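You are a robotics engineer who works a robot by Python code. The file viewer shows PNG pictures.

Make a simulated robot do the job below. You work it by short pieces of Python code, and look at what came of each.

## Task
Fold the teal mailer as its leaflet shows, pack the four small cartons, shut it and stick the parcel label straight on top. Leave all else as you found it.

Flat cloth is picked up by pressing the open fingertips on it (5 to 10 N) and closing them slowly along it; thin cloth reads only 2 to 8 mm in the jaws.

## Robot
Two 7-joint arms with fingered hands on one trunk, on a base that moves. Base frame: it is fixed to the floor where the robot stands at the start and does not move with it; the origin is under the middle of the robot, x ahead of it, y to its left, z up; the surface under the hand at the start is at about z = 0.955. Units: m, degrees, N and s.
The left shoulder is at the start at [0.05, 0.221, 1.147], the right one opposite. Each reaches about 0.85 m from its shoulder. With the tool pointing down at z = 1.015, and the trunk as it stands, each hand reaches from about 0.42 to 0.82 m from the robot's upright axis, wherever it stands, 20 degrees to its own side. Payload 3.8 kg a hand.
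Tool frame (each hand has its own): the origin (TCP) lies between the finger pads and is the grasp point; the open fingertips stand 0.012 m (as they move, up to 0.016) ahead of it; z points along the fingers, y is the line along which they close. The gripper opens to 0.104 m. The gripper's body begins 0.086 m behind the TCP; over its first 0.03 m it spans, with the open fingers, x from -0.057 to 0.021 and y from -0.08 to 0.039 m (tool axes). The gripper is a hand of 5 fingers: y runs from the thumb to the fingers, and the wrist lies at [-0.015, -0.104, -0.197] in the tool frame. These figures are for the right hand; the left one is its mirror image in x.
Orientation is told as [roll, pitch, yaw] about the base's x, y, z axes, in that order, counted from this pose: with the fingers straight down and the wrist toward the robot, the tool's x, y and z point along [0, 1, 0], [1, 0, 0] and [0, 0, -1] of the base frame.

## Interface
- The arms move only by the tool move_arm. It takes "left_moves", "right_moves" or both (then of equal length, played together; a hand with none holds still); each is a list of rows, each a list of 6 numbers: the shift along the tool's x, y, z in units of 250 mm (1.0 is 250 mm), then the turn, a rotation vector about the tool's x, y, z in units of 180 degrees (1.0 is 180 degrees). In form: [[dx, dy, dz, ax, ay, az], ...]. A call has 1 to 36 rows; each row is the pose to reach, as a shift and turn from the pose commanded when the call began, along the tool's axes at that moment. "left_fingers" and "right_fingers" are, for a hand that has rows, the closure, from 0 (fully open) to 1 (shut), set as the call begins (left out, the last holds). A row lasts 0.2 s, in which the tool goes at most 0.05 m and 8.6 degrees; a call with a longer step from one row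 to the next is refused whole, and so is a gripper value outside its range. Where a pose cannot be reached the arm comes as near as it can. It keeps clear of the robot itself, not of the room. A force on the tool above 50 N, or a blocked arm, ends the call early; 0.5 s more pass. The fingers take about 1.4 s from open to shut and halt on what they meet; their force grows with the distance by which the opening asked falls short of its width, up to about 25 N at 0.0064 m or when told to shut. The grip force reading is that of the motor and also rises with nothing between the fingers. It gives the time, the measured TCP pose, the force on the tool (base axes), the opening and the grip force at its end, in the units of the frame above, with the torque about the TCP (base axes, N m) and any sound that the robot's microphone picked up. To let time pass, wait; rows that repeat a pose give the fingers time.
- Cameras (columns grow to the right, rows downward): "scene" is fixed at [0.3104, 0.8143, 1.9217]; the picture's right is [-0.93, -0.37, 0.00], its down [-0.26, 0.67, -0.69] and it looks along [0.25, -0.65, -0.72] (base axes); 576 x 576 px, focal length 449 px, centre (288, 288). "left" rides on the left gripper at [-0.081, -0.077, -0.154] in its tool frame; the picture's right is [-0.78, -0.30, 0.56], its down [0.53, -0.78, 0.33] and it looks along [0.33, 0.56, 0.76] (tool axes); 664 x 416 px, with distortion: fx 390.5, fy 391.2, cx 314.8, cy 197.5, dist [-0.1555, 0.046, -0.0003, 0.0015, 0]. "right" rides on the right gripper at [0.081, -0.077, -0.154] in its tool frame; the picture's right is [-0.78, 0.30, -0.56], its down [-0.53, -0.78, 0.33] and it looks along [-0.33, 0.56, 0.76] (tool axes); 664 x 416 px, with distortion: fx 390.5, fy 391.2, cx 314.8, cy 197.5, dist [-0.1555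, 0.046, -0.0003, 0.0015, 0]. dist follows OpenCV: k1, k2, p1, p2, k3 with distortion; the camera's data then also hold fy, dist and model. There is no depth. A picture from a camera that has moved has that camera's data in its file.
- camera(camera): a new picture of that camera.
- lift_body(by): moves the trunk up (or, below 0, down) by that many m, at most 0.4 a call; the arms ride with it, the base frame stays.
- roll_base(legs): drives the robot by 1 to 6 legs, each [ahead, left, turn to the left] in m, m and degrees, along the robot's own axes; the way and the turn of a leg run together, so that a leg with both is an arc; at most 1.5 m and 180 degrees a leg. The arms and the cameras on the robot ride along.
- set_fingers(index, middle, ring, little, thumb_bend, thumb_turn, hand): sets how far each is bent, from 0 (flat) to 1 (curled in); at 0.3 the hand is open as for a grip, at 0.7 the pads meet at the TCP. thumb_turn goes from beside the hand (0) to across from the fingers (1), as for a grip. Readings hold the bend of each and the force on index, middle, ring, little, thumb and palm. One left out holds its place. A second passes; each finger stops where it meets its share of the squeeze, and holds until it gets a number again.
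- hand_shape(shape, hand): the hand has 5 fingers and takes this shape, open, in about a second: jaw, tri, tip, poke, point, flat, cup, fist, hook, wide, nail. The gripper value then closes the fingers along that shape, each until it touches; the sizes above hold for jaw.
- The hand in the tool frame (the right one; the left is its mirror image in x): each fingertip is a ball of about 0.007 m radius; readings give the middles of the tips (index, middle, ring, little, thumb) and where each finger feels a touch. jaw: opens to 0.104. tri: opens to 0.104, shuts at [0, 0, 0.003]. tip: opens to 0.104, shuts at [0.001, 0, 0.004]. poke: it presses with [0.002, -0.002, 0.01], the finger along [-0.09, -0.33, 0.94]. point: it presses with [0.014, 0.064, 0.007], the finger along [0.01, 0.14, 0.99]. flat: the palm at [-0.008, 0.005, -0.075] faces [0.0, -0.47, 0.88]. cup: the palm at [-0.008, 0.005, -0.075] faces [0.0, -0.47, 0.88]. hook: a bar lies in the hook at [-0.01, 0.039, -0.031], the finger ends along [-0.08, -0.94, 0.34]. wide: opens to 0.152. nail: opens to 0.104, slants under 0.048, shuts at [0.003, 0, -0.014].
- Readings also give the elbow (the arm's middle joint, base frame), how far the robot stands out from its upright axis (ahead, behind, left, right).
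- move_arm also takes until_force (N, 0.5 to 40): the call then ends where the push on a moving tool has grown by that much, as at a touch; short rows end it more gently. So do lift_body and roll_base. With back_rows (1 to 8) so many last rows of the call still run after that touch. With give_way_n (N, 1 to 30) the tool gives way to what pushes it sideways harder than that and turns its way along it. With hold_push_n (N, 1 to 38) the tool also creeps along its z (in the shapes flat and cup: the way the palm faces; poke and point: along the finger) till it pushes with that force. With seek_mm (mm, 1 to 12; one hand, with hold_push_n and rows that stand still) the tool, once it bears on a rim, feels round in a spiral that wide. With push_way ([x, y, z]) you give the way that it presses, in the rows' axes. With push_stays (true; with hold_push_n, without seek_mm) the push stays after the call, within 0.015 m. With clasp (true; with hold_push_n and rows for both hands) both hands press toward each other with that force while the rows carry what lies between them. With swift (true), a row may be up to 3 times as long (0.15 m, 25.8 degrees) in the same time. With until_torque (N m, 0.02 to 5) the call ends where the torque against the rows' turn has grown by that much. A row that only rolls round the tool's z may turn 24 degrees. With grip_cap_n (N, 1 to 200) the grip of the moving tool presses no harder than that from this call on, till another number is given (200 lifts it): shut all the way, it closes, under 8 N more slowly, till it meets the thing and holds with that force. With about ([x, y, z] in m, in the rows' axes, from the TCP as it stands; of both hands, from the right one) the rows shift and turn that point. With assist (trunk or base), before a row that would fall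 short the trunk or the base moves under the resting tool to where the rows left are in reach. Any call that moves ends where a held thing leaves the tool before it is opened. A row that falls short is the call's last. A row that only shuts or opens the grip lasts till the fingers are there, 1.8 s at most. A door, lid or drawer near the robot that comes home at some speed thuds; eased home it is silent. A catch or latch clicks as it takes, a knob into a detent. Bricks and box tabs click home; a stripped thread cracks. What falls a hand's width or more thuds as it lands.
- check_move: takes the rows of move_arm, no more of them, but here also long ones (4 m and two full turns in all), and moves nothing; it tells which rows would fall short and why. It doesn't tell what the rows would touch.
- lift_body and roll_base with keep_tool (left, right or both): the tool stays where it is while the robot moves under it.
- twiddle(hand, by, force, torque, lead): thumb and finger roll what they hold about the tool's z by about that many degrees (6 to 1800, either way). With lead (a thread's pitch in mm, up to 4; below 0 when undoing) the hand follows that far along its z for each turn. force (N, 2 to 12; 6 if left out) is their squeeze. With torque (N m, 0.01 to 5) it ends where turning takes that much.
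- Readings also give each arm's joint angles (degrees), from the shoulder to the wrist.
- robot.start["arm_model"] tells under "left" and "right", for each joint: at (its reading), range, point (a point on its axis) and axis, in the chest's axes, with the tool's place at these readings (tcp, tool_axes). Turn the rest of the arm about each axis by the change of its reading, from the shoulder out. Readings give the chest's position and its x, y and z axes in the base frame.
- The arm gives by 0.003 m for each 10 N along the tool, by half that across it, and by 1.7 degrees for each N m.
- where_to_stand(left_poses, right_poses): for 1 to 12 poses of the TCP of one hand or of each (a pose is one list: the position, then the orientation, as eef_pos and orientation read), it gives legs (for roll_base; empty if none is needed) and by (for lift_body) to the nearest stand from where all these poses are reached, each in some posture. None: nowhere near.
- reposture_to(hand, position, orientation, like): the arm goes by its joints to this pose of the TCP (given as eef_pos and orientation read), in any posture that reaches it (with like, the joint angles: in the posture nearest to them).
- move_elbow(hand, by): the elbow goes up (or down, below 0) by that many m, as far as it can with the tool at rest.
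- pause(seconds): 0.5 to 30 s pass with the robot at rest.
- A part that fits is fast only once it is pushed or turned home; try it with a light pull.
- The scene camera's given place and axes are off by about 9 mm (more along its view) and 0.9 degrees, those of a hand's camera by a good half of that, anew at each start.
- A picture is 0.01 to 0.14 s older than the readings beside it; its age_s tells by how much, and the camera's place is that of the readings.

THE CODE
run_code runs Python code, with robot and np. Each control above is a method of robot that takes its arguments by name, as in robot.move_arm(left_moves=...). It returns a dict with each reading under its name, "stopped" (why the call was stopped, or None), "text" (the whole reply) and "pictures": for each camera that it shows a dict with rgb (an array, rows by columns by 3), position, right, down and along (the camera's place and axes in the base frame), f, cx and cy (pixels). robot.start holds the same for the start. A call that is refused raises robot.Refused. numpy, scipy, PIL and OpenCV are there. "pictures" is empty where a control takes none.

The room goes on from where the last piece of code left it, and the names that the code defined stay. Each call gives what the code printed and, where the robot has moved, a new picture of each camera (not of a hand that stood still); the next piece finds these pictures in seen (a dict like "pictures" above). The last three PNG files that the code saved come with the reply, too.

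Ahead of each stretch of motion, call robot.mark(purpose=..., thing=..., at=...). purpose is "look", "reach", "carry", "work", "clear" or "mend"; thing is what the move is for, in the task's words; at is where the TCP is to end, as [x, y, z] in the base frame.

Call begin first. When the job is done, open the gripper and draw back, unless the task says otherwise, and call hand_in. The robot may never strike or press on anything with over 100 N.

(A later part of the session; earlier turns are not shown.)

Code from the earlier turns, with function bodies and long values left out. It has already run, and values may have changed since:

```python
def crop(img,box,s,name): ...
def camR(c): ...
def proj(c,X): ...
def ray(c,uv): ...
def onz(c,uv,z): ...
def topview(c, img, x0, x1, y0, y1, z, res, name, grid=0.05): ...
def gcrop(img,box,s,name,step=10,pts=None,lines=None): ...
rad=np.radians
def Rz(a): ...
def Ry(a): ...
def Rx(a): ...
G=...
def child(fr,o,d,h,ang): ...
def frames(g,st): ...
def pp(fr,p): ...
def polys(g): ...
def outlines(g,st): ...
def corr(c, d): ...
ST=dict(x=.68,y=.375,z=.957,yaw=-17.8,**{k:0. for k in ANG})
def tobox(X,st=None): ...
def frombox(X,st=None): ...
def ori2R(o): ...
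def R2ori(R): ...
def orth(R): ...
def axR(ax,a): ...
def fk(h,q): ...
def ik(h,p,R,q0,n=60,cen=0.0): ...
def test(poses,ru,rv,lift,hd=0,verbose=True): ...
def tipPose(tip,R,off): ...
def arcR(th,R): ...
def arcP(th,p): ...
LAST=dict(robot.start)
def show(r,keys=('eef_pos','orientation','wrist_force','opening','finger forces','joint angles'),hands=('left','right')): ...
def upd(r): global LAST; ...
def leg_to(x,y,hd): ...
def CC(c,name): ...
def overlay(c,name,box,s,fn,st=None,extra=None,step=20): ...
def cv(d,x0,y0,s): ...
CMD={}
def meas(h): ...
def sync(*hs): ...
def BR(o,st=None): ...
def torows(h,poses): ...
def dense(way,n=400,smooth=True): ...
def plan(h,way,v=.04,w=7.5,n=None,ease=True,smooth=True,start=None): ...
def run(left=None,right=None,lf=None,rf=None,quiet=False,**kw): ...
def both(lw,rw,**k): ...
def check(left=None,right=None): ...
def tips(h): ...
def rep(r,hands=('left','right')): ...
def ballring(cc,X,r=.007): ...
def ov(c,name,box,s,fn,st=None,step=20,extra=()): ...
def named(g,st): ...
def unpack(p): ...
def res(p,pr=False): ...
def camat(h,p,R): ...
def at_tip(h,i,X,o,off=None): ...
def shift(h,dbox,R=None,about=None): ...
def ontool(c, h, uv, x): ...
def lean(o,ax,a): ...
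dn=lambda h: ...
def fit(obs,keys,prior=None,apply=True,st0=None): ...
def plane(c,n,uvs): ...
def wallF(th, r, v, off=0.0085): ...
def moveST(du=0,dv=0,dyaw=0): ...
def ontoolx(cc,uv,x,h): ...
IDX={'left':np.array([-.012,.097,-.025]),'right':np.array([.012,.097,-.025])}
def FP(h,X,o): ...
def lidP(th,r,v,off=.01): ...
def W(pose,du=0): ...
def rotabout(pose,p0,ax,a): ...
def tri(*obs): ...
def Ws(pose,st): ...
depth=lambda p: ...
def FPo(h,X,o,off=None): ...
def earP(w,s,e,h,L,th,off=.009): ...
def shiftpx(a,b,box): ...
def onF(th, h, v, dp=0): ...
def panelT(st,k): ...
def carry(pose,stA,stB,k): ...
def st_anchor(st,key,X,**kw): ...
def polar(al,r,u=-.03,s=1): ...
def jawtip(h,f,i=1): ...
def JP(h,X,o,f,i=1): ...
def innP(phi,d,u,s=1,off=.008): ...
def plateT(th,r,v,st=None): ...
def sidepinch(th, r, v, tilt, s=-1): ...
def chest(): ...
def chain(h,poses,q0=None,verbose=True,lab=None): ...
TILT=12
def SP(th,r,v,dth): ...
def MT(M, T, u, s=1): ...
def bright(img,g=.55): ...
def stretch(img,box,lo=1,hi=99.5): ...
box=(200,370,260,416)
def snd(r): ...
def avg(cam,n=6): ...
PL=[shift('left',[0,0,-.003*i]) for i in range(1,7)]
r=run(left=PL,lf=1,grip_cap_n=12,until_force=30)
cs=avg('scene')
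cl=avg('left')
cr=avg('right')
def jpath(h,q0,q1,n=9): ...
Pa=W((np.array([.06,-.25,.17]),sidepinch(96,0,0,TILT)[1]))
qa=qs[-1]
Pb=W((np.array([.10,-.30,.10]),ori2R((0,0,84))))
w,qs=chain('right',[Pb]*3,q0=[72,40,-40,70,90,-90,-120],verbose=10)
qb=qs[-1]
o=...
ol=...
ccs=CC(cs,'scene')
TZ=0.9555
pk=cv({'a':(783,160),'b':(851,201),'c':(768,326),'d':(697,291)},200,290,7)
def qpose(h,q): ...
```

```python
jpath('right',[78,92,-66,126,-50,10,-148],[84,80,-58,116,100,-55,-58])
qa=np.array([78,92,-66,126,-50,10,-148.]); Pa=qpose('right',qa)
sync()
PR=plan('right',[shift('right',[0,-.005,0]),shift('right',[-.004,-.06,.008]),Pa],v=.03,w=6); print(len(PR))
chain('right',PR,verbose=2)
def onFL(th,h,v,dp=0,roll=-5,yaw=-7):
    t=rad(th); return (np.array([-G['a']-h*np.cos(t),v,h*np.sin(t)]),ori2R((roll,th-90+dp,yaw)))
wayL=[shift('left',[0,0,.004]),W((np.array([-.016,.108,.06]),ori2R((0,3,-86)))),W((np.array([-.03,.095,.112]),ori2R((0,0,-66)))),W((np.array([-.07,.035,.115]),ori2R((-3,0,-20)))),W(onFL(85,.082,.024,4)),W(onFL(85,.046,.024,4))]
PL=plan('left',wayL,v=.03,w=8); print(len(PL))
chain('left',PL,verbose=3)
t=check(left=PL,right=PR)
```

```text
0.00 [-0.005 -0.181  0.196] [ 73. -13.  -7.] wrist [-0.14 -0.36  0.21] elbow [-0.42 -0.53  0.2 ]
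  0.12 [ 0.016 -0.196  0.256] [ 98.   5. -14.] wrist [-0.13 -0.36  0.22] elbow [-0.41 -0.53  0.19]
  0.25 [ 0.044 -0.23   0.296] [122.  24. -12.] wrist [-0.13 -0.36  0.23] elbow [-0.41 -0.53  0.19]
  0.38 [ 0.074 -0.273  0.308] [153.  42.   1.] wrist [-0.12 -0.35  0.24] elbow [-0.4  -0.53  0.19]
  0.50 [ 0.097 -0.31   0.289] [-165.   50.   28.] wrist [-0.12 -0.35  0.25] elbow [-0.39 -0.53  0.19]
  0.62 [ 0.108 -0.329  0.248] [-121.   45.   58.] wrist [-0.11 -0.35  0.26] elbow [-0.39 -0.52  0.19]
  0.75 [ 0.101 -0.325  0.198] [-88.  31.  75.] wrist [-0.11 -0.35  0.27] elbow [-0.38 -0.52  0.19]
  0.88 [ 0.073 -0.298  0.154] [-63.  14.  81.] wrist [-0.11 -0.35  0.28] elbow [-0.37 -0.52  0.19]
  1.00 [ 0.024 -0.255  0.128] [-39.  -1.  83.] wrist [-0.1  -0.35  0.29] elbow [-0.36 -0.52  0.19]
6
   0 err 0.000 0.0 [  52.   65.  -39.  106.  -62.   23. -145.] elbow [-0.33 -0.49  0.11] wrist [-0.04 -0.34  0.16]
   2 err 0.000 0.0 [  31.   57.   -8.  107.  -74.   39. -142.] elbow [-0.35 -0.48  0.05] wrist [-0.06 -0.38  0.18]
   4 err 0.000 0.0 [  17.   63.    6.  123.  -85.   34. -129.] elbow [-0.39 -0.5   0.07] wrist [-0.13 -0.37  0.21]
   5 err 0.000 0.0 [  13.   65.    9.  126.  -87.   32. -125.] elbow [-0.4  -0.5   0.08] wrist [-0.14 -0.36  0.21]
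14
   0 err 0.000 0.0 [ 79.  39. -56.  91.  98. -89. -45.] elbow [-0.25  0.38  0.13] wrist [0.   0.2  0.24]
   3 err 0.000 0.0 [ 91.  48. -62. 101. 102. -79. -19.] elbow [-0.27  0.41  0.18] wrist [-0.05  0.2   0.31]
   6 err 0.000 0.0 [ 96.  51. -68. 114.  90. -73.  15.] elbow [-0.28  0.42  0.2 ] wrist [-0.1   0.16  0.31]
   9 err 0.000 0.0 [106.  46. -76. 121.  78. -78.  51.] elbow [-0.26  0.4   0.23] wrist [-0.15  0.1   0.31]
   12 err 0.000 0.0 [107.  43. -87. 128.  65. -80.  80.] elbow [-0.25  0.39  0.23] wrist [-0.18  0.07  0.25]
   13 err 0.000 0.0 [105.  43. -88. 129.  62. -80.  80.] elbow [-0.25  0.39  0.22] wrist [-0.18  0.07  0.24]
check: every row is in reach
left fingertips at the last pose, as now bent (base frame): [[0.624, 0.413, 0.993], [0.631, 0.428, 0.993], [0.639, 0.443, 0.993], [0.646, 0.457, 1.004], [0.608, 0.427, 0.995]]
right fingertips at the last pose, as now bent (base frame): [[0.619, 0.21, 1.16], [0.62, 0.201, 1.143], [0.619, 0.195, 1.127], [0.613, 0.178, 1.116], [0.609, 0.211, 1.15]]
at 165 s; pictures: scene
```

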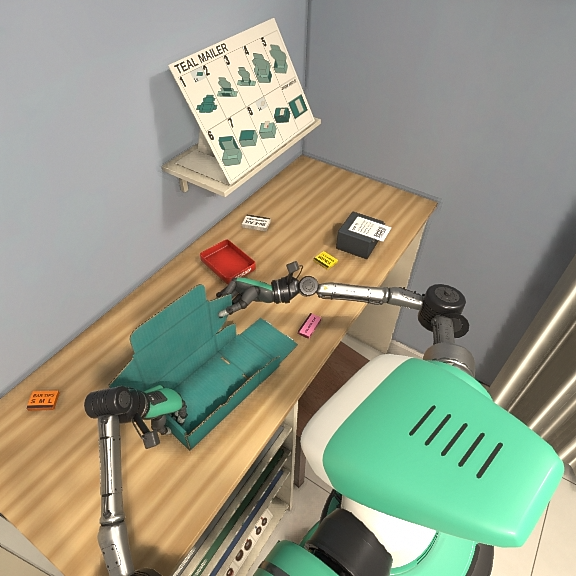

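```python
Pa=(Pa[0]+Rz(ST['yaw'])@np.array([0,-.03,0]),Pa[1])
PR=plan('right',[shift('right',[0,-.004,0]),shift('right',[0,-.072,.01]),Pa],v=.022,w=6)
PR=[shift('right',[0,-.001,0])]+PR
PL=[shift('left',[0,0,.004])]+plan('left',wayL[1:],v=.03,w=8,start=shift('left',[0,0,.004]))
print(len(PL),len(PR))
robot.mark(purpose='reach',thing='teal mailer: front wall',at=[float(v) for v in PL[-1][0]])
r=run(left=PL,right=PR,lf=.55,rf=.3,grip_cap_n=200); snd(r)
```

```text
15 10
t 169.1 stopped: None ["left joints allow a turn about the tool's z of: [230.0, -140.0]", "right joints allow a turn about the tool's z of: [0.0, 0.0]"]
  left box [-0.0778  0.0269  0.0394] ori [-5.  -0.5 -7.1] err [ 0.3  2.9 -6.4] F [-0.4 -0.1  0.1] ff [0.0, 0.0, 0.1, 0.0, 0.0, 0.0] open 0.0472 q [70.8, 35.0, -56.2, 128.7, 46.8, -99.2, 65.9]
     idx [-0.0486  0.0171  0.0362] mid [-0.0455  0.0339  0.0364] thumb [-0.1084  0.0301  0.0365]
  right box [-0.0047 -0.21    0.1942] ori [ 73.  -13.1  -7.4] err [ 0.5  1.5 -1.6] F [-0.1  0.3 -0.3] ff [0.0, 0.0, 0.0, 0.0, 0.1, 0.0] open 0.0742 q [85.3, 95.3, -73.8, 123.7, -29.8, 13.7, -168.3]
     idx [ 0.0372 -0.2094  0.2082] mid [ 0.04   -0.2154  0.1928] thumb [-0.0478 -0.2021  0.1839]
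['time_s: 169.1']
at 169 s; pictures: scene, right, left
```

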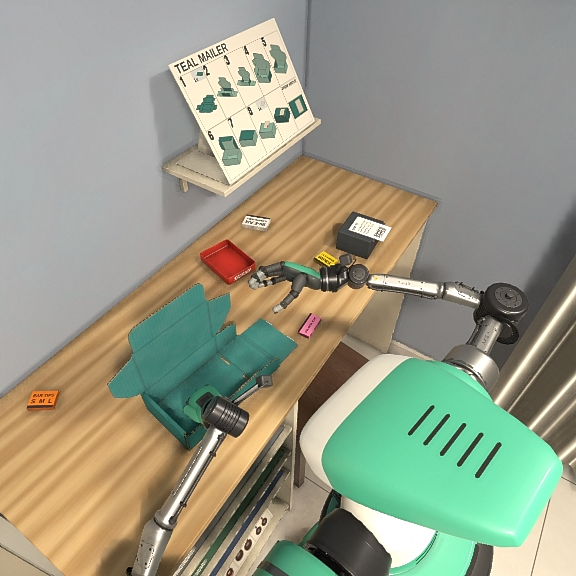

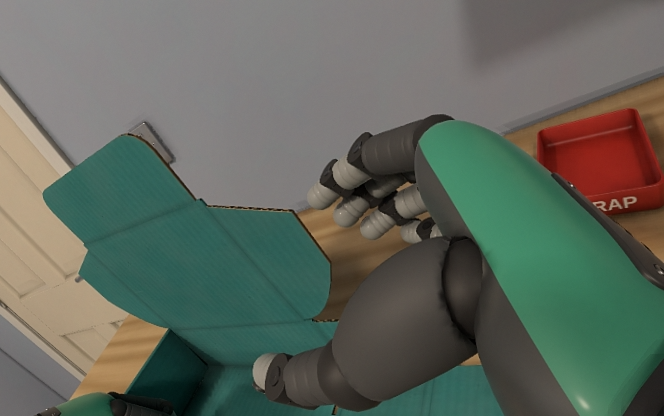

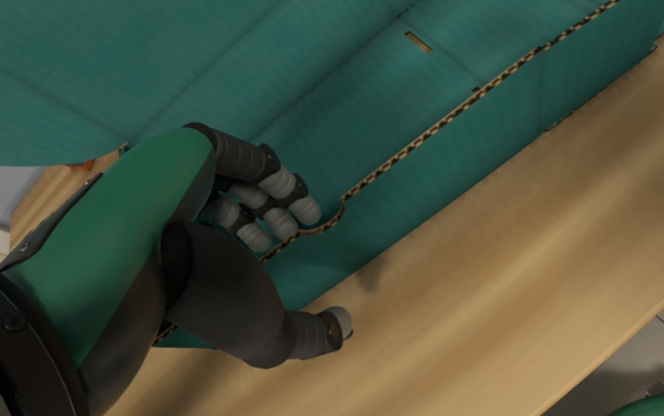

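```python
sync()
robot.mark(purpose='work',thing='teal mailer: hold it by the front wall',at=[float(v) for v in CMD['left'][0]])
r=run(left=[CMD['left']],lf=1,quiet=True)
r=run(left=[CMD['left']]*3,hold_push_n=12,push_way=dn('left'),push_stays=True); print(LAST['left_grip_force'])
cs=avg('scene'); cl=avg('left'); cr=avg('right')
ST.update(B=83,F=84,lid=0)
ov(cs,'scene',(100,270,310,460),4.8,'a.png'); ov(cl,'left',(200,0,664,300),2.2,'b.png'); ov(cr,'right',(0,100,440,416),2.2,'c.png')
qn=LAST['right_joint angles']; qb=np.array([86,80,-60,114,100,-58,-58.]); jpath('right',qn,qb)
```

```text
t 173.0 stopped: None ['left_mean force: [0.0, 1.43, 9.27]', 'left_still pressing with: 12', 'left_touch: [[-0.0078, 0.0038, 0.0054], [0.0102, 0.0001, 0.0031], [0.0271, -0.0042, 0.0005], -, [-0.0014, -0.0013, 0.0022]]', 'right_mean force: [-0.26, 0.02, -0.03]', "left joints allow a turn about the tool's z of: [230.0, -140.0]"]
  left box [-0.0768  0.0268  0.0372] ori [-5.2 -1.  -7.1] err [0. 0. 0.] F [-1.   1.  12.4] ff [19.4, 4.0, 2.8, 0.1, 25.2, 0.0] open 0.0 q [70.4, 35.3, -56.3, 128.9, 46.1, -98.7, 65.9]
     idx [-0.0699  0.0197  0.0343] mid [-0.07    0.0378  0.0334] thumb [-0.0832  0.0255  0.0344]
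25.0
  0.00 [-0.006 -0.21   0.195] [ 73. -13.  -7.] wrist [-0.14 -0.39  0.21] elbow [-0.44 -0.53  0.2 ]
  0.12 [ 0.023 -0.227  0.252] [ 97.   5. -16.] wrist [-0.13 -0.38  0.22] elbow [-0.43 -0.53  0.2 ]
  0.25 [ 0.054 -0.26   0.288] [120.  26. -16.] wrist [-0.13 -0.38  0.23] elbow [-0.42 -0.53  0.2 ]
  0.38 [ 0.082 -0.3    0.296] [150.  44.  -3.] wrist [-0.12 -0.37  0.24] elbow [-0.41 -0.53  0.19]
  0.50 [ 0.104 -0.332  0.277] [-165.   54.   27.] wrist [-0.12 -0.37  0.25] elbow [-0.4  -0.53  0.19]
  0.62 [ 0.112 -0.348  0.237] [-118.   48.   59.] wrist [-0.11 -0.37  0.26] elbow [-0.39 -0.52  0.19]
  0.75 [ 0.102 -0.341  0.189] [-86.  32.  76.] wrist [-0.1  -0.36  0.27] elbow [-0.38 -0.52  0.19]
  0.88 [ 0.073 -0.312  0.147] [-61.  16.  81.] wrist [-0.1  -0.36  0.28] elbow [-0.37 -0.52  0.19]
  1.00 [ 0.026 -0.271  0.123] [-37.   1.  81.] wrist [-0.1  -0.35  0.29] elbow [-0.36 -0.52  0.19]
at 173 s; pictures: scene, left, a.png, b.png, c.png
```

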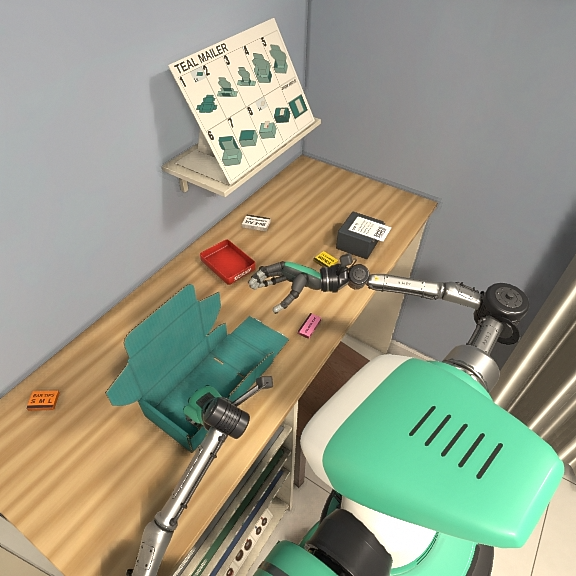

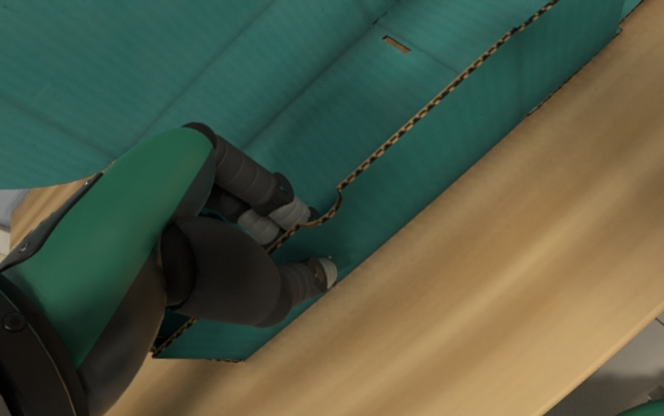

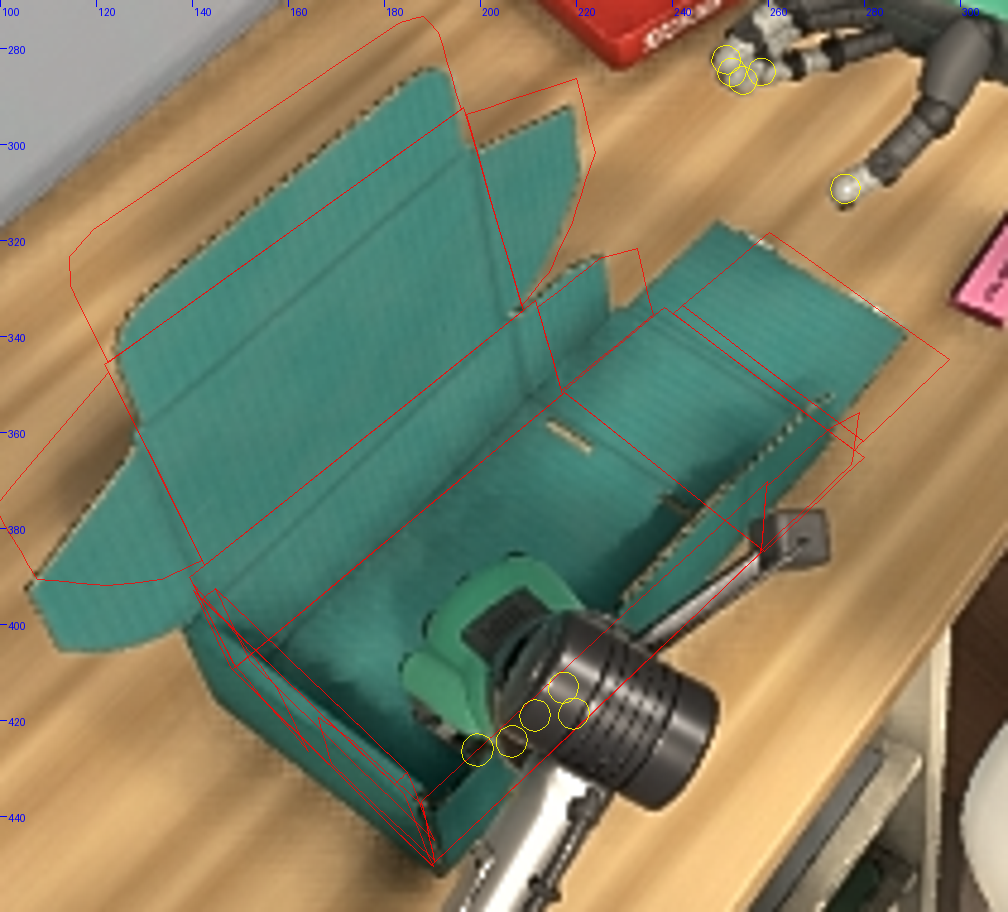

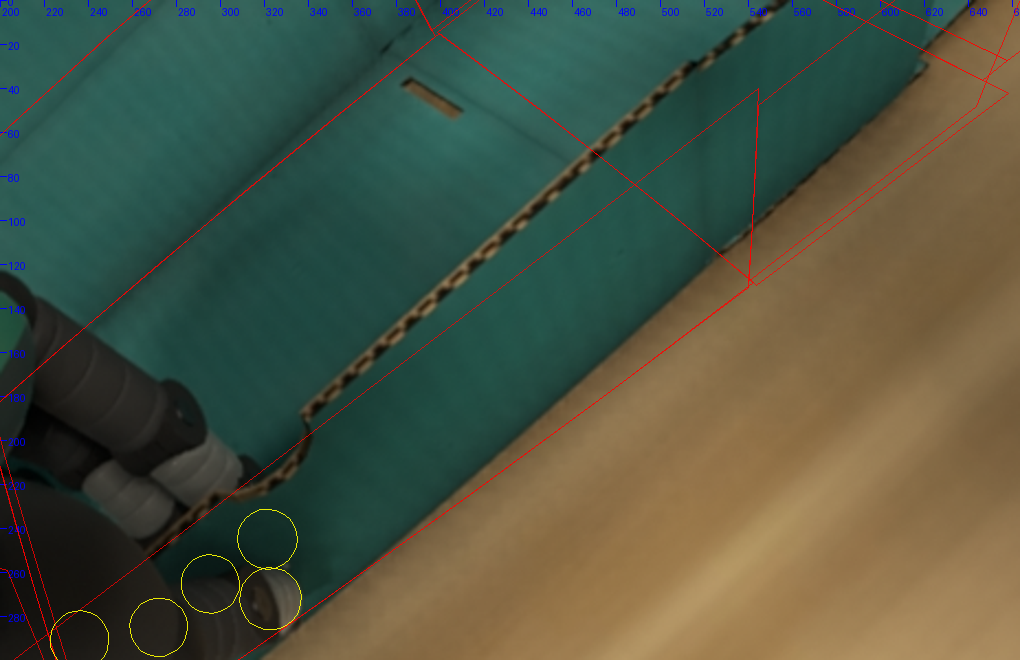

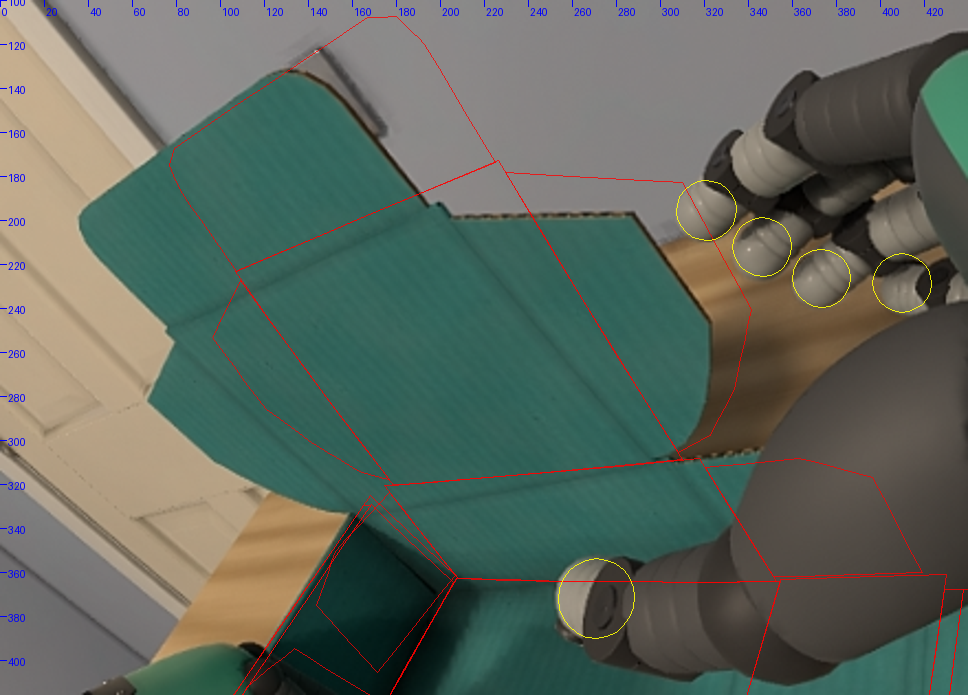

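```python
o=cv({'innBR':(718,220),'innFR':(908,336),'slotBR':(569,437),'e1BR':(603,256),'e1FR':(832,395),'baseFL':(441,876),'d1R':(571,105),'d1L':(26,588)},100,270,4.8)
ol=cv({'slotBR':(432,98),'nR':(304,413),'topFR':(695,62),'baseFR':(720,254),'outFR':(928,66)},200,0,2.2)
orr=cv({'d1R':(633,213),'d2R':(711,322),'lid1R':(441,205),'d1L':(149,400),'lid1L':(166,330)},0,100,2.2)
fit([('scene',cs,o),('left',cl,ol),('right',cr,orr)],['x','y','yaw','F','B','lid'])
pb,Rb=qpose('right',qb)
robot.mark(purpose='reach',thing='teal mailer: back right ear',at=[float(v) for v in pb])
try:
    r=upd(robot.reposture_to(hand='right',position=[float(v) for v in pb],orientation=[float(v) for v in R2ori(Rb)],like=[float(v) for v in qb])); sync('right'); rep(r)
except robot.Refused as e: print('refused',e)
```

```text
fit rms 0.65 {'x': '0.6863+-0.0006', 'y': '0.3801+-0.0004', 'yaw': '-14.3+-0.2', 'F': '84.5+-0.6', 'B': '91.9+-1.6', 'lid': '0.2+-2.6'}
t 176.7 stopped: None ['left_still pressing with: 12', 'left_touch: [[-0.005, 0.0041, 0.0054], [0.0087, 0.0003, 0.0037], [0.0272, -0.0037, -0.0002], -, [0.0008, -0.0007, 0.002]]']
  left box [-0.0778  0.0248  0.0374] ori [ -5.3  -1.  -12.7] err [-0.6 -1.1  0.2] F [ 0.3  0.4 13.1] ff [18.1, 4.4, 3.7, 0.0, 25.6, 0.0] open 0.0 q [70.2, 35.3, -56.5, 128.9, 46.0, -98.4, 65.8]
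     idx [-0.0721  0.0195  0.0339] mid [-0.0713  0.0338  0.0346] thumb [-0.0831  0.0258  0.0348]
  right box [-0.0036 -0.2814  0.1236] ori [-37.4   1.1  75.6] err [0. 0. 0.] F [ 0.1 -0.6 -0.6] ff [0.0, 0.1, 0.1, 0.1, 0.0, 0.0] open 0.0742 q [81.2, 79.5, -54.9, 114.1, 99.1, -58.6, -57.7]
     idx [ 0.0053 -0.2388  0.1158] mid [ 0.0179 -0.2418  0.1265] thumb [-0.0138 -0.3251  0.1223]
at 177 s; pictures: scene, right
```

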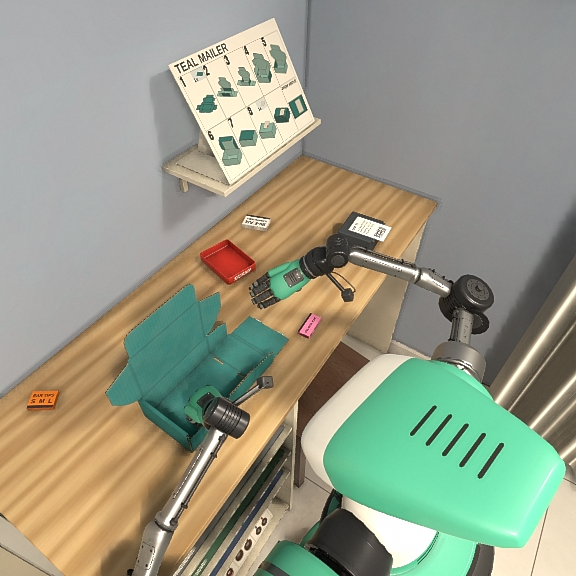

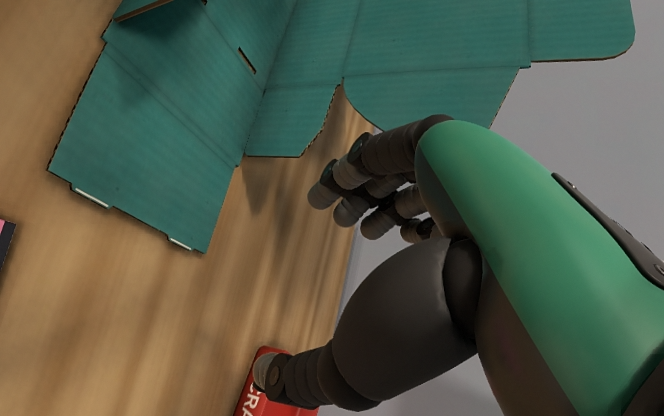

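```python
r=upd(robot.set_fingers(hand='right',index=0.06,middle=1,ring=1,little=1,thumb_bend=1,thumb_turn=.87)); print(LAST['right_fingertips'],LAST['right_bend'],LAST['right_finger forces'],r['time_s'])
cr=avg('right'); ov(cr,'right',(0,0,664,416),1.6,'a.png')
```

```text
[[0.0104, 0.0861, -0.0138], [-0.0105, 0.0004, -0.0115], [-0.0261, -0.0028, -0.0128], [-0.0377, 0.0042, -0.0108], [0.0174, 0.0353, -0.0328]] [0.1, 0.76, 0.76, 0.71, 1.0, 0.72] [0.0, 0.0, 0.0, 0.1, 0.0, 0.1] 178.0
at 178 s; pictures: scene, right, a.png
```

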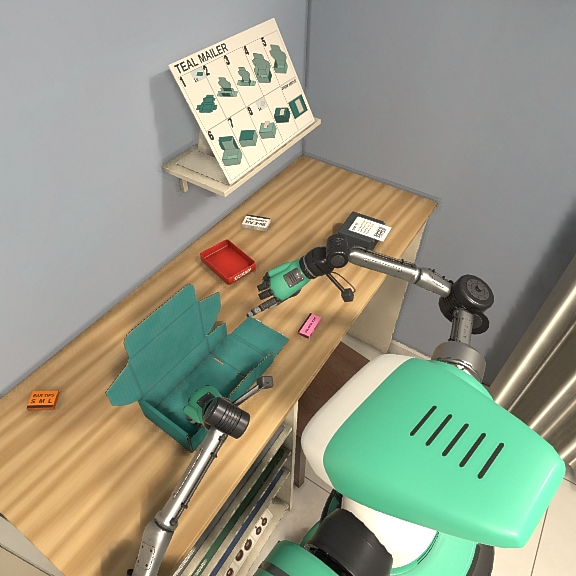

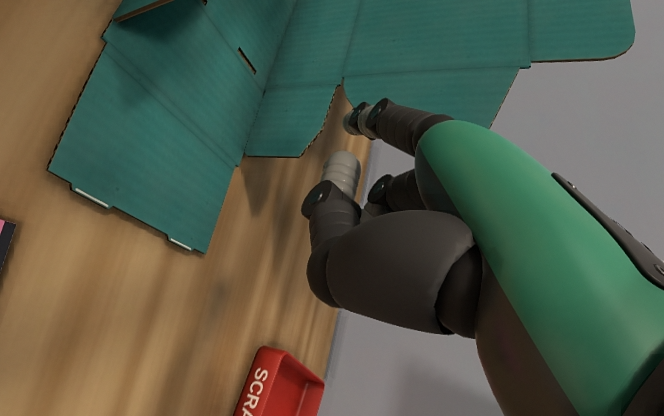

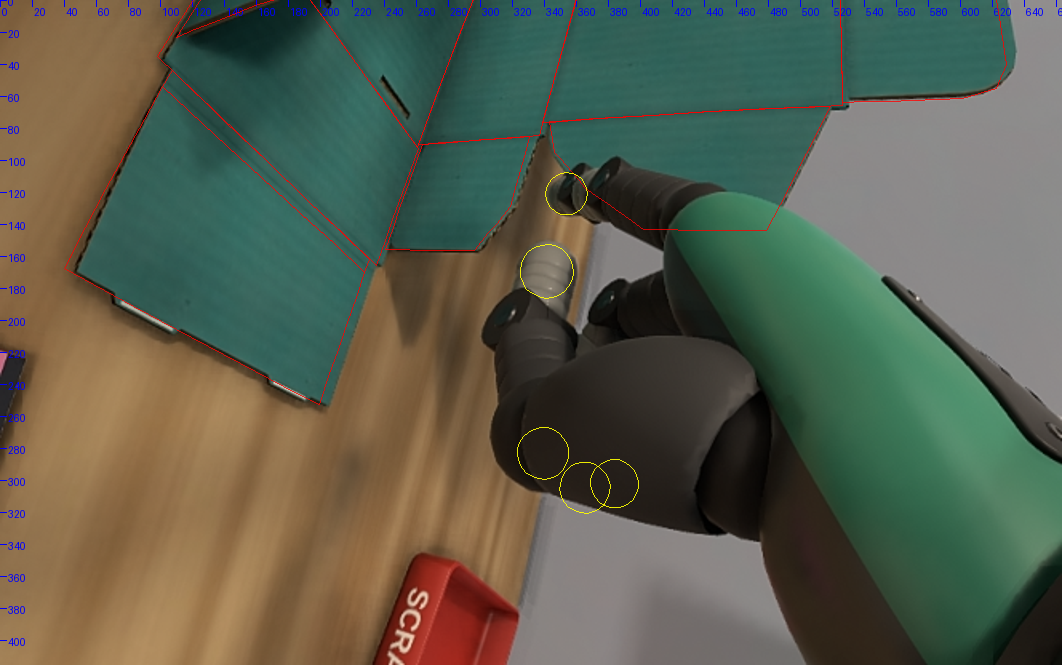

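```python
IDX['right']=np.array([.011,.091,-.019])
print(tobox(tips('right')[0]))
pts=[([.06,-.205,.10],(-18,1,79)),([.098,-.2,.055],(-4,2,83)),([.097,-.166,.042],(0,2,84))]
PR=plan('right',[W(FP('right',X,o)) for X,o in pts],v=.035,w=7.5); print(len(PR))
t=check(right=PR)
if 'every row' in t:
    robot.mark(purpose='reach',thing='teal mailer: back right ear',at=[float(v) for v in PR[-1][0]])
    r=run(right=PR); print(LAST['right_fingertips'],LAST['right_bend'])
```

```text
[ 0.00167484 -0.19364626  0.12661056]
7
check: every row is in reach
right fingertips at the last pose, as now bent (base frame): [[0.739, 0.191, 0.993], [0.728, 0.103, 0.993], [0.742, 0.095, 0.995], [0.756, 0.098, 0.993], [0.715, 0.147, 1.014]]
t 179.9 stopped: None ['left_still pressing with: 12', 'left_touch: [[-0.0057, 0.0041, 0.0055], [0.0088, -0.0001, 0.004], [0.0271, -0.0041, -0.0001], -, [0.0014, -0.0014, 0.0025]]', "right joints allow a turn about the tool's z of: [200.0, -10.0]"]
  right box [ 0.0981 -0.2569  0.0239] ori [ 0.1  2.2 84. ] err [-0.2  1.3 -2.3] F [-0.8  0.4  0.4] ff [0.1, 0.0, 0.0, 0.0, 0.0, 0.0] open 0.0423 q [92.0, 31.8, -64.3, 41.3, 103.8, -93.5, -76.0]
     idx [ 0.0967 -0.1661  0.0376] mid [ 0.1068 -0.2676  0.0763] thumb [ 0.0869 -0.219   0.0565]
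[[0.0109, 0.0896, -0.0171], [-0.0096, -0.0117, -0.052], [-0.0243, -0.0179, -0.0552], [-0.0314, -0.0142, -0.0232], [0.0152, 0.0353, -0.0339]] [0.05, 0.97, 0.95, 0.8, 1.0, 0.88]
at 180 s; pictures: scene, right
```

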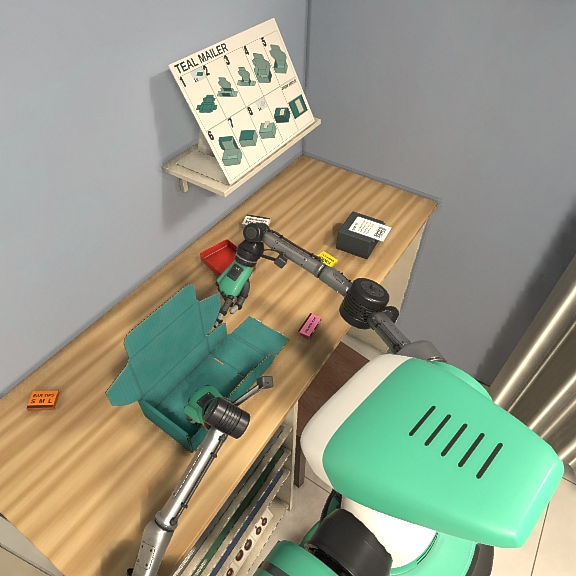

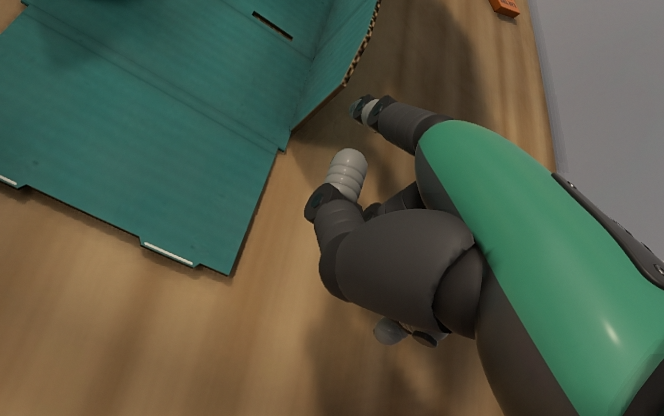

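```python
IDX['right']=np.array([.011,.0897,-.0172])
sw=[(0,.037,.058,92,2,84),(30,.036,.057,92,2,79),(60,.035,.056,91,2,73),(90,.034,.055,90,2,64),(120,.033,.054,88,1,55),(145,.032,.053,86,0,47),(168,.031,.052,85,0,41)]
way=[W(FP('right',earP('B','R',e,h,L,th),(0,p,y))) for e,h,L,th,p,y in sw]
for e,h,L,th,p,y in sw: print(earP('B','R',e,h,L,th).round(3))
PA=plan('right',way,v=.02,w=6); print(len(PA))
t=check(right=PA)
if 'every row' in t:
    robot.mark(purpose='work',thing='teal mailer: back right ear',at=[float(v) for v in PA[-1][0]])
    r=run(right=PA); rep(r,['left']); print(LAST['right_fingertips'])
    cs=avg('scene'); cl=avg('left'); cr=avg('right')
    ST.update(eBR=158)
    ov(cs,'scene',(100,270,310,460),4.8,'a.png'); ov(cl,'left',(200,0,664,300),2.2,'b.png'); ov(cr,'right',(100,0,564,300),2.2,'c.png')
```

```text
[ 0.082 -0.166  0.037]
[ 0.052 -0.162  0.035]
[ 0.03  -0.144  0.034]
[ 0.019 -0.117  0.034]
[ 0.024 -0.089  0.035]
[ 0.039 -0.07   0.035]
[ 0.057 -0.059  0.033]
12
check: every row is in reach
right fingertips at the last pose, as now bent (base frame): [[0.728, 0.31, 0.988], [0.647, 0.245, 1.024], [0.648, 0.23, 1.027], [0.654, 0.224, 0.995], [0.678, 0.29, 1.005]]
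t 182.8 stopped: None ['left_still pressing with: 12', 'left_touch: [[-0.0061, 0.0043, 0.0046], [0.0089, 0.0, 0.0044], [0.0265, -0.0035, -0.0002], -, [0.0019, -0.0008, 0.0021]]', 'right_touch: [[0.0078, 0.1011, -0.0194], -, -, -, -]', "right joints allow a turn about the tool's z of: [170.0, -170.0]"]
  right box [-0.0026 -0.1239  0.0153] ori [ 0.   0.2 41.3] err [ 0.5  2.5 -0.1] F [-3.2  0.  -0.3] ff [2.6, 0.1, 0.0, 0.1, 0.1, 0.0] open 0.0438 q [82.7, 54.1, -68.5, 109.5, 78.7, -65.0, 9.9]
     idx [ 0.0591 -0.0537  0.0362] mid [-0.0007 -0.136   0.0732] thumb [ 0.014  -0.0891  0.0491]
t 182.8 stopped: None ['left_still pressing with: 12', 'left_touch: [[-0.0061, 0.0043, 0.0046], [0.0089, 0.0, 0.0044], [0.0265, -0.0035, -0.0002], -, [0.0019, -0.0008, 0.0021]]', 'right_touch: [[0.0078, 0.1011, -0.0194], -, -, -, -]', "right joints allow a turn about the tool's z of: [170.0, -170.0]"]
  left box [-0.0776  0.0249  0.0374] ori [ -5.1  -1.2 -12.4] err [-0.5 -1.   0.2] F [ 1.5 -1.3 11.3] ff [19.2, 3.7, 3.3, 0.1, 24.5, 0.0] open 0.0 q [70.3, 35.2, -56.5, 128.8, 46.0, -98.5, 66.0]
     idx [-0.0716  0.0186  0.0342] mid [-0.0702  0.034   0.0337] thumb [-0.0832  0.0255  0.0347]
[[0.012, 0.0926, -0.0212], [-0.0103, -0.0068, -0.0579], [-0.0249, -0.0092, -0.0628], [-0.0316, -0.0199, -0.0485], [0.0152, 0.0353, -0.0339]]
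at 183 s; pictures: scene, right, a.png, b.png, c.png
```

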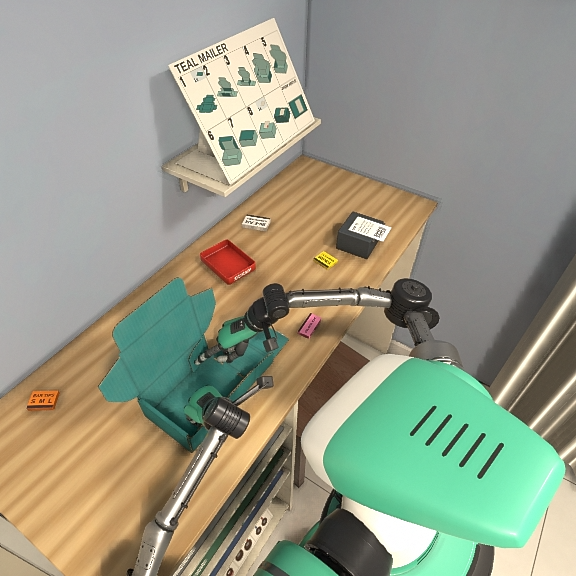

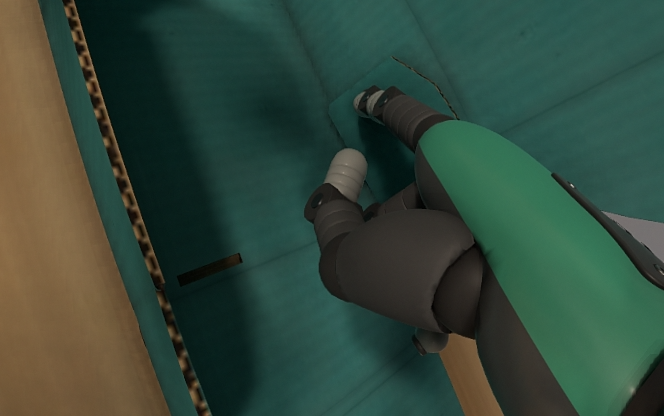

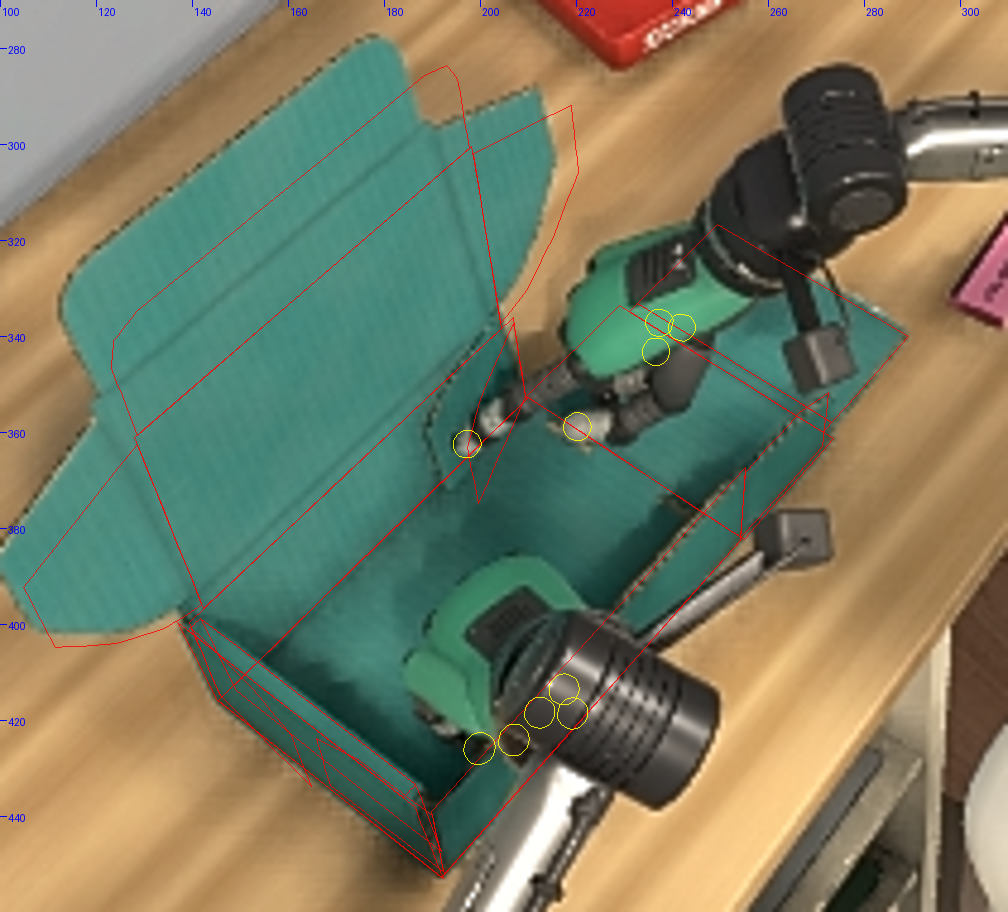

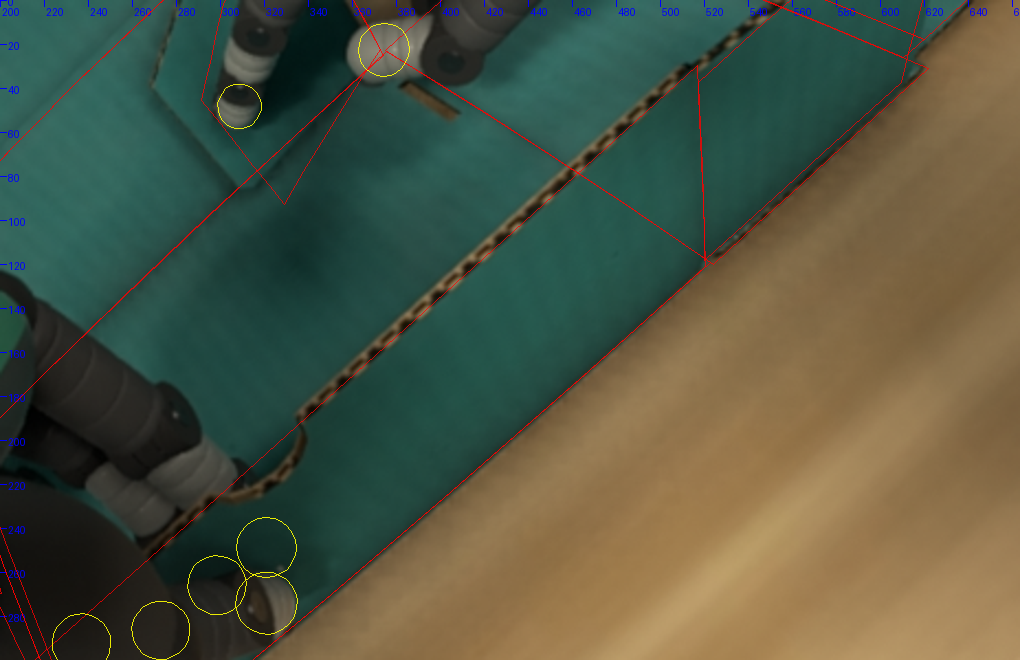

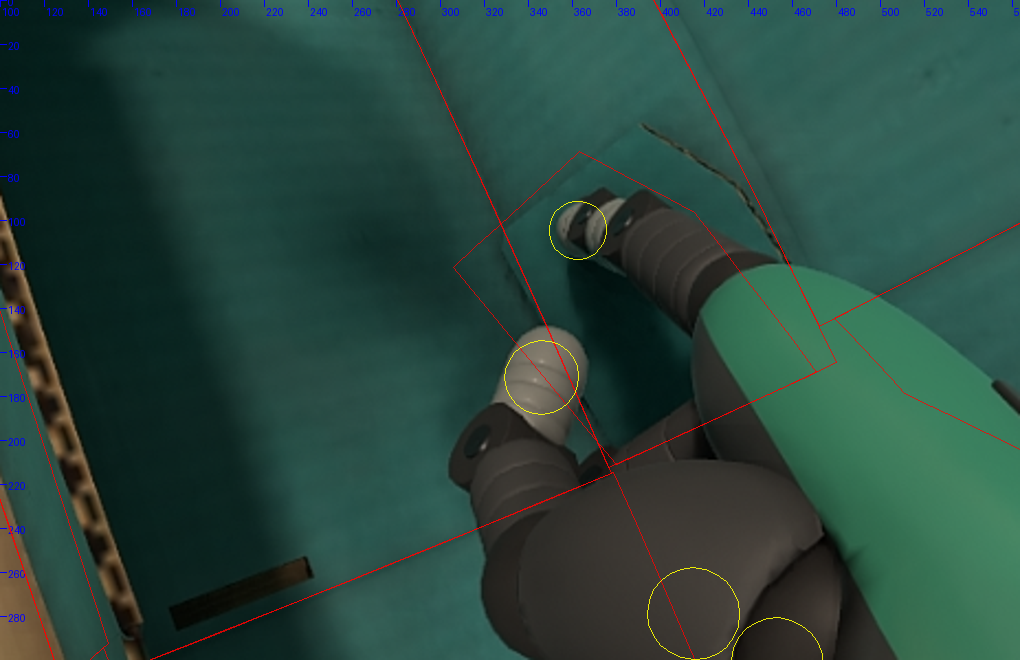

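```python
ST.update(B=83)
pts=[(earP('B','R',135,.033,.054,83),0,50),(earP('B','R',98,.034,.055,83),1,60),([.008,-.152,.04],2,68),([-.045,-.197,.04],2,74),([-.098,-.2,.038],2,77),(earP('F','R',0,.037,.060,84.5,off=.02),2,77)]
P1=plan('right',[W(FP('right',X,(0,p,y))) for X,p,y in pts],v=.033,w=7.5)
sw=[(4,.037,.058,85,2,78),(32,.036,.057,85,2,81),(60,.035,.056,85,2,85),(90,.034,.055,85,2,89),(120,.033,.054,84,2,92),(145,.032,.053,84,2,94),(164,.031,.052,84,2,95)]
P2=plan('right',[W(FP('right',earP('F','R',e,h,L,th),(0,p,y))) for e,h,L,th,p,y in sw],v=.02,w=6,start=P1[-1]); print(len(P1),len(P2))
t=check(right=P1+P2)
if 'every row' in t:
    robot.mark(purpose='work',thing='teal mailer: front right ear',at=[float(v) for v in P2[-1][0]])
    r=run(right=P1+P2); rep(r,['left']); print(LAST['right_fingertips'])
    cs=avg('scene'); cl=avg('left'); cr=avg('right')
    ST.update(eBR=92,eFR=160)
    ov(cs,'scene',(100,270,310,460),4.8,'a.png'); ov(cl,'left',(200,0,664,300),2.2,'b.png'); ov(cr,'right',(100,0,564,300),2.2,'c.png')
```

```text
10 11
check: every row is in reach
right fingertips at the last pose, as now bent (base frame): [[0.62, 0.339, 0.993], [0.625, 0.238, 1.034], [0.639, 0.234, 1.039], [0.643, 0.222, 1.025], [0.606, 0.284, 1.008]]
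t 187.5 stopped: None ['left_still pressing with: 12', 'left_touch: [[-0.0061, 0.0039, 0.0051], [0.0085, -0.0002, 0.0034], [0.0265, -0.0036, 0.0006], -, [0.0012, -0.0012, 0.0014]]', 'right_touch: [[0.0182, 0.1035, -0.025], -, -, -, -]', "right joints allow a turn about the tool's z of: [230.0, -120.0]"]
  right box [-0.0354 -0.1483  0.0171] ori [ 0.   1.8 94.8] err [ 0.4  1.5 -2.1] F [0.6 0.4 0.3] ff [0.5, 0.0, 0.1, 0.0, 0.0, 0.1] open 0.047 q [82.0, 49.6, -64.5, 93.9, 109.4, -83.5, -54.9]
     idx [-0.0565 -0.0518  0.0403] mid [-0.0247 -0.1524  0.0752] thumb [-0.0536 -0.1133  0.0499]
t 187.5 stopped: None ['left_still pressing with: 12', 'left_touch: [[-0.0061, 0.0039, 0.0051], [0.0085, -0.0002, 0.0034], [0.0265, -0.0036, 0.0006], -, [0.0012, -0.0012, 0.0014]]', 'right_touch: [[0.0182, 0.1035, -0.025], -, -, -, -]', "right joints allow a turn about the tool's z of: [230.0, -120.0]"]
  left box [-0.0775  0.0249  0.0373] ori [ -5.1  -1.1 -12.4] err [-0.4 -1.   0.1] F [ 0.3 -2.  11.8] ff [19.0, 3.3, 3.0, 0.0, 24.6, 0.0] open 0.0 q [70.5, 35.1, -56.4, 128.9, 46.1, -98.8, 66.0]
     idx [-0.0716  0.0186  0.0341] mid [-0.0701  0.034   0.0336] thumb [-0.0832  0.0256  0.0346]
[[0.0129, 0.0971, -0.0262], [-0.0103, -0.0068, -0.0579], [-0.0249, -0.0092, -0.0628], [-0.0362, -0.0093, -0.0671], [0.0152, 0.0353, -0.0339]]
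at 188 s; pictures: scene, right, a.png, b.png, c.png
```

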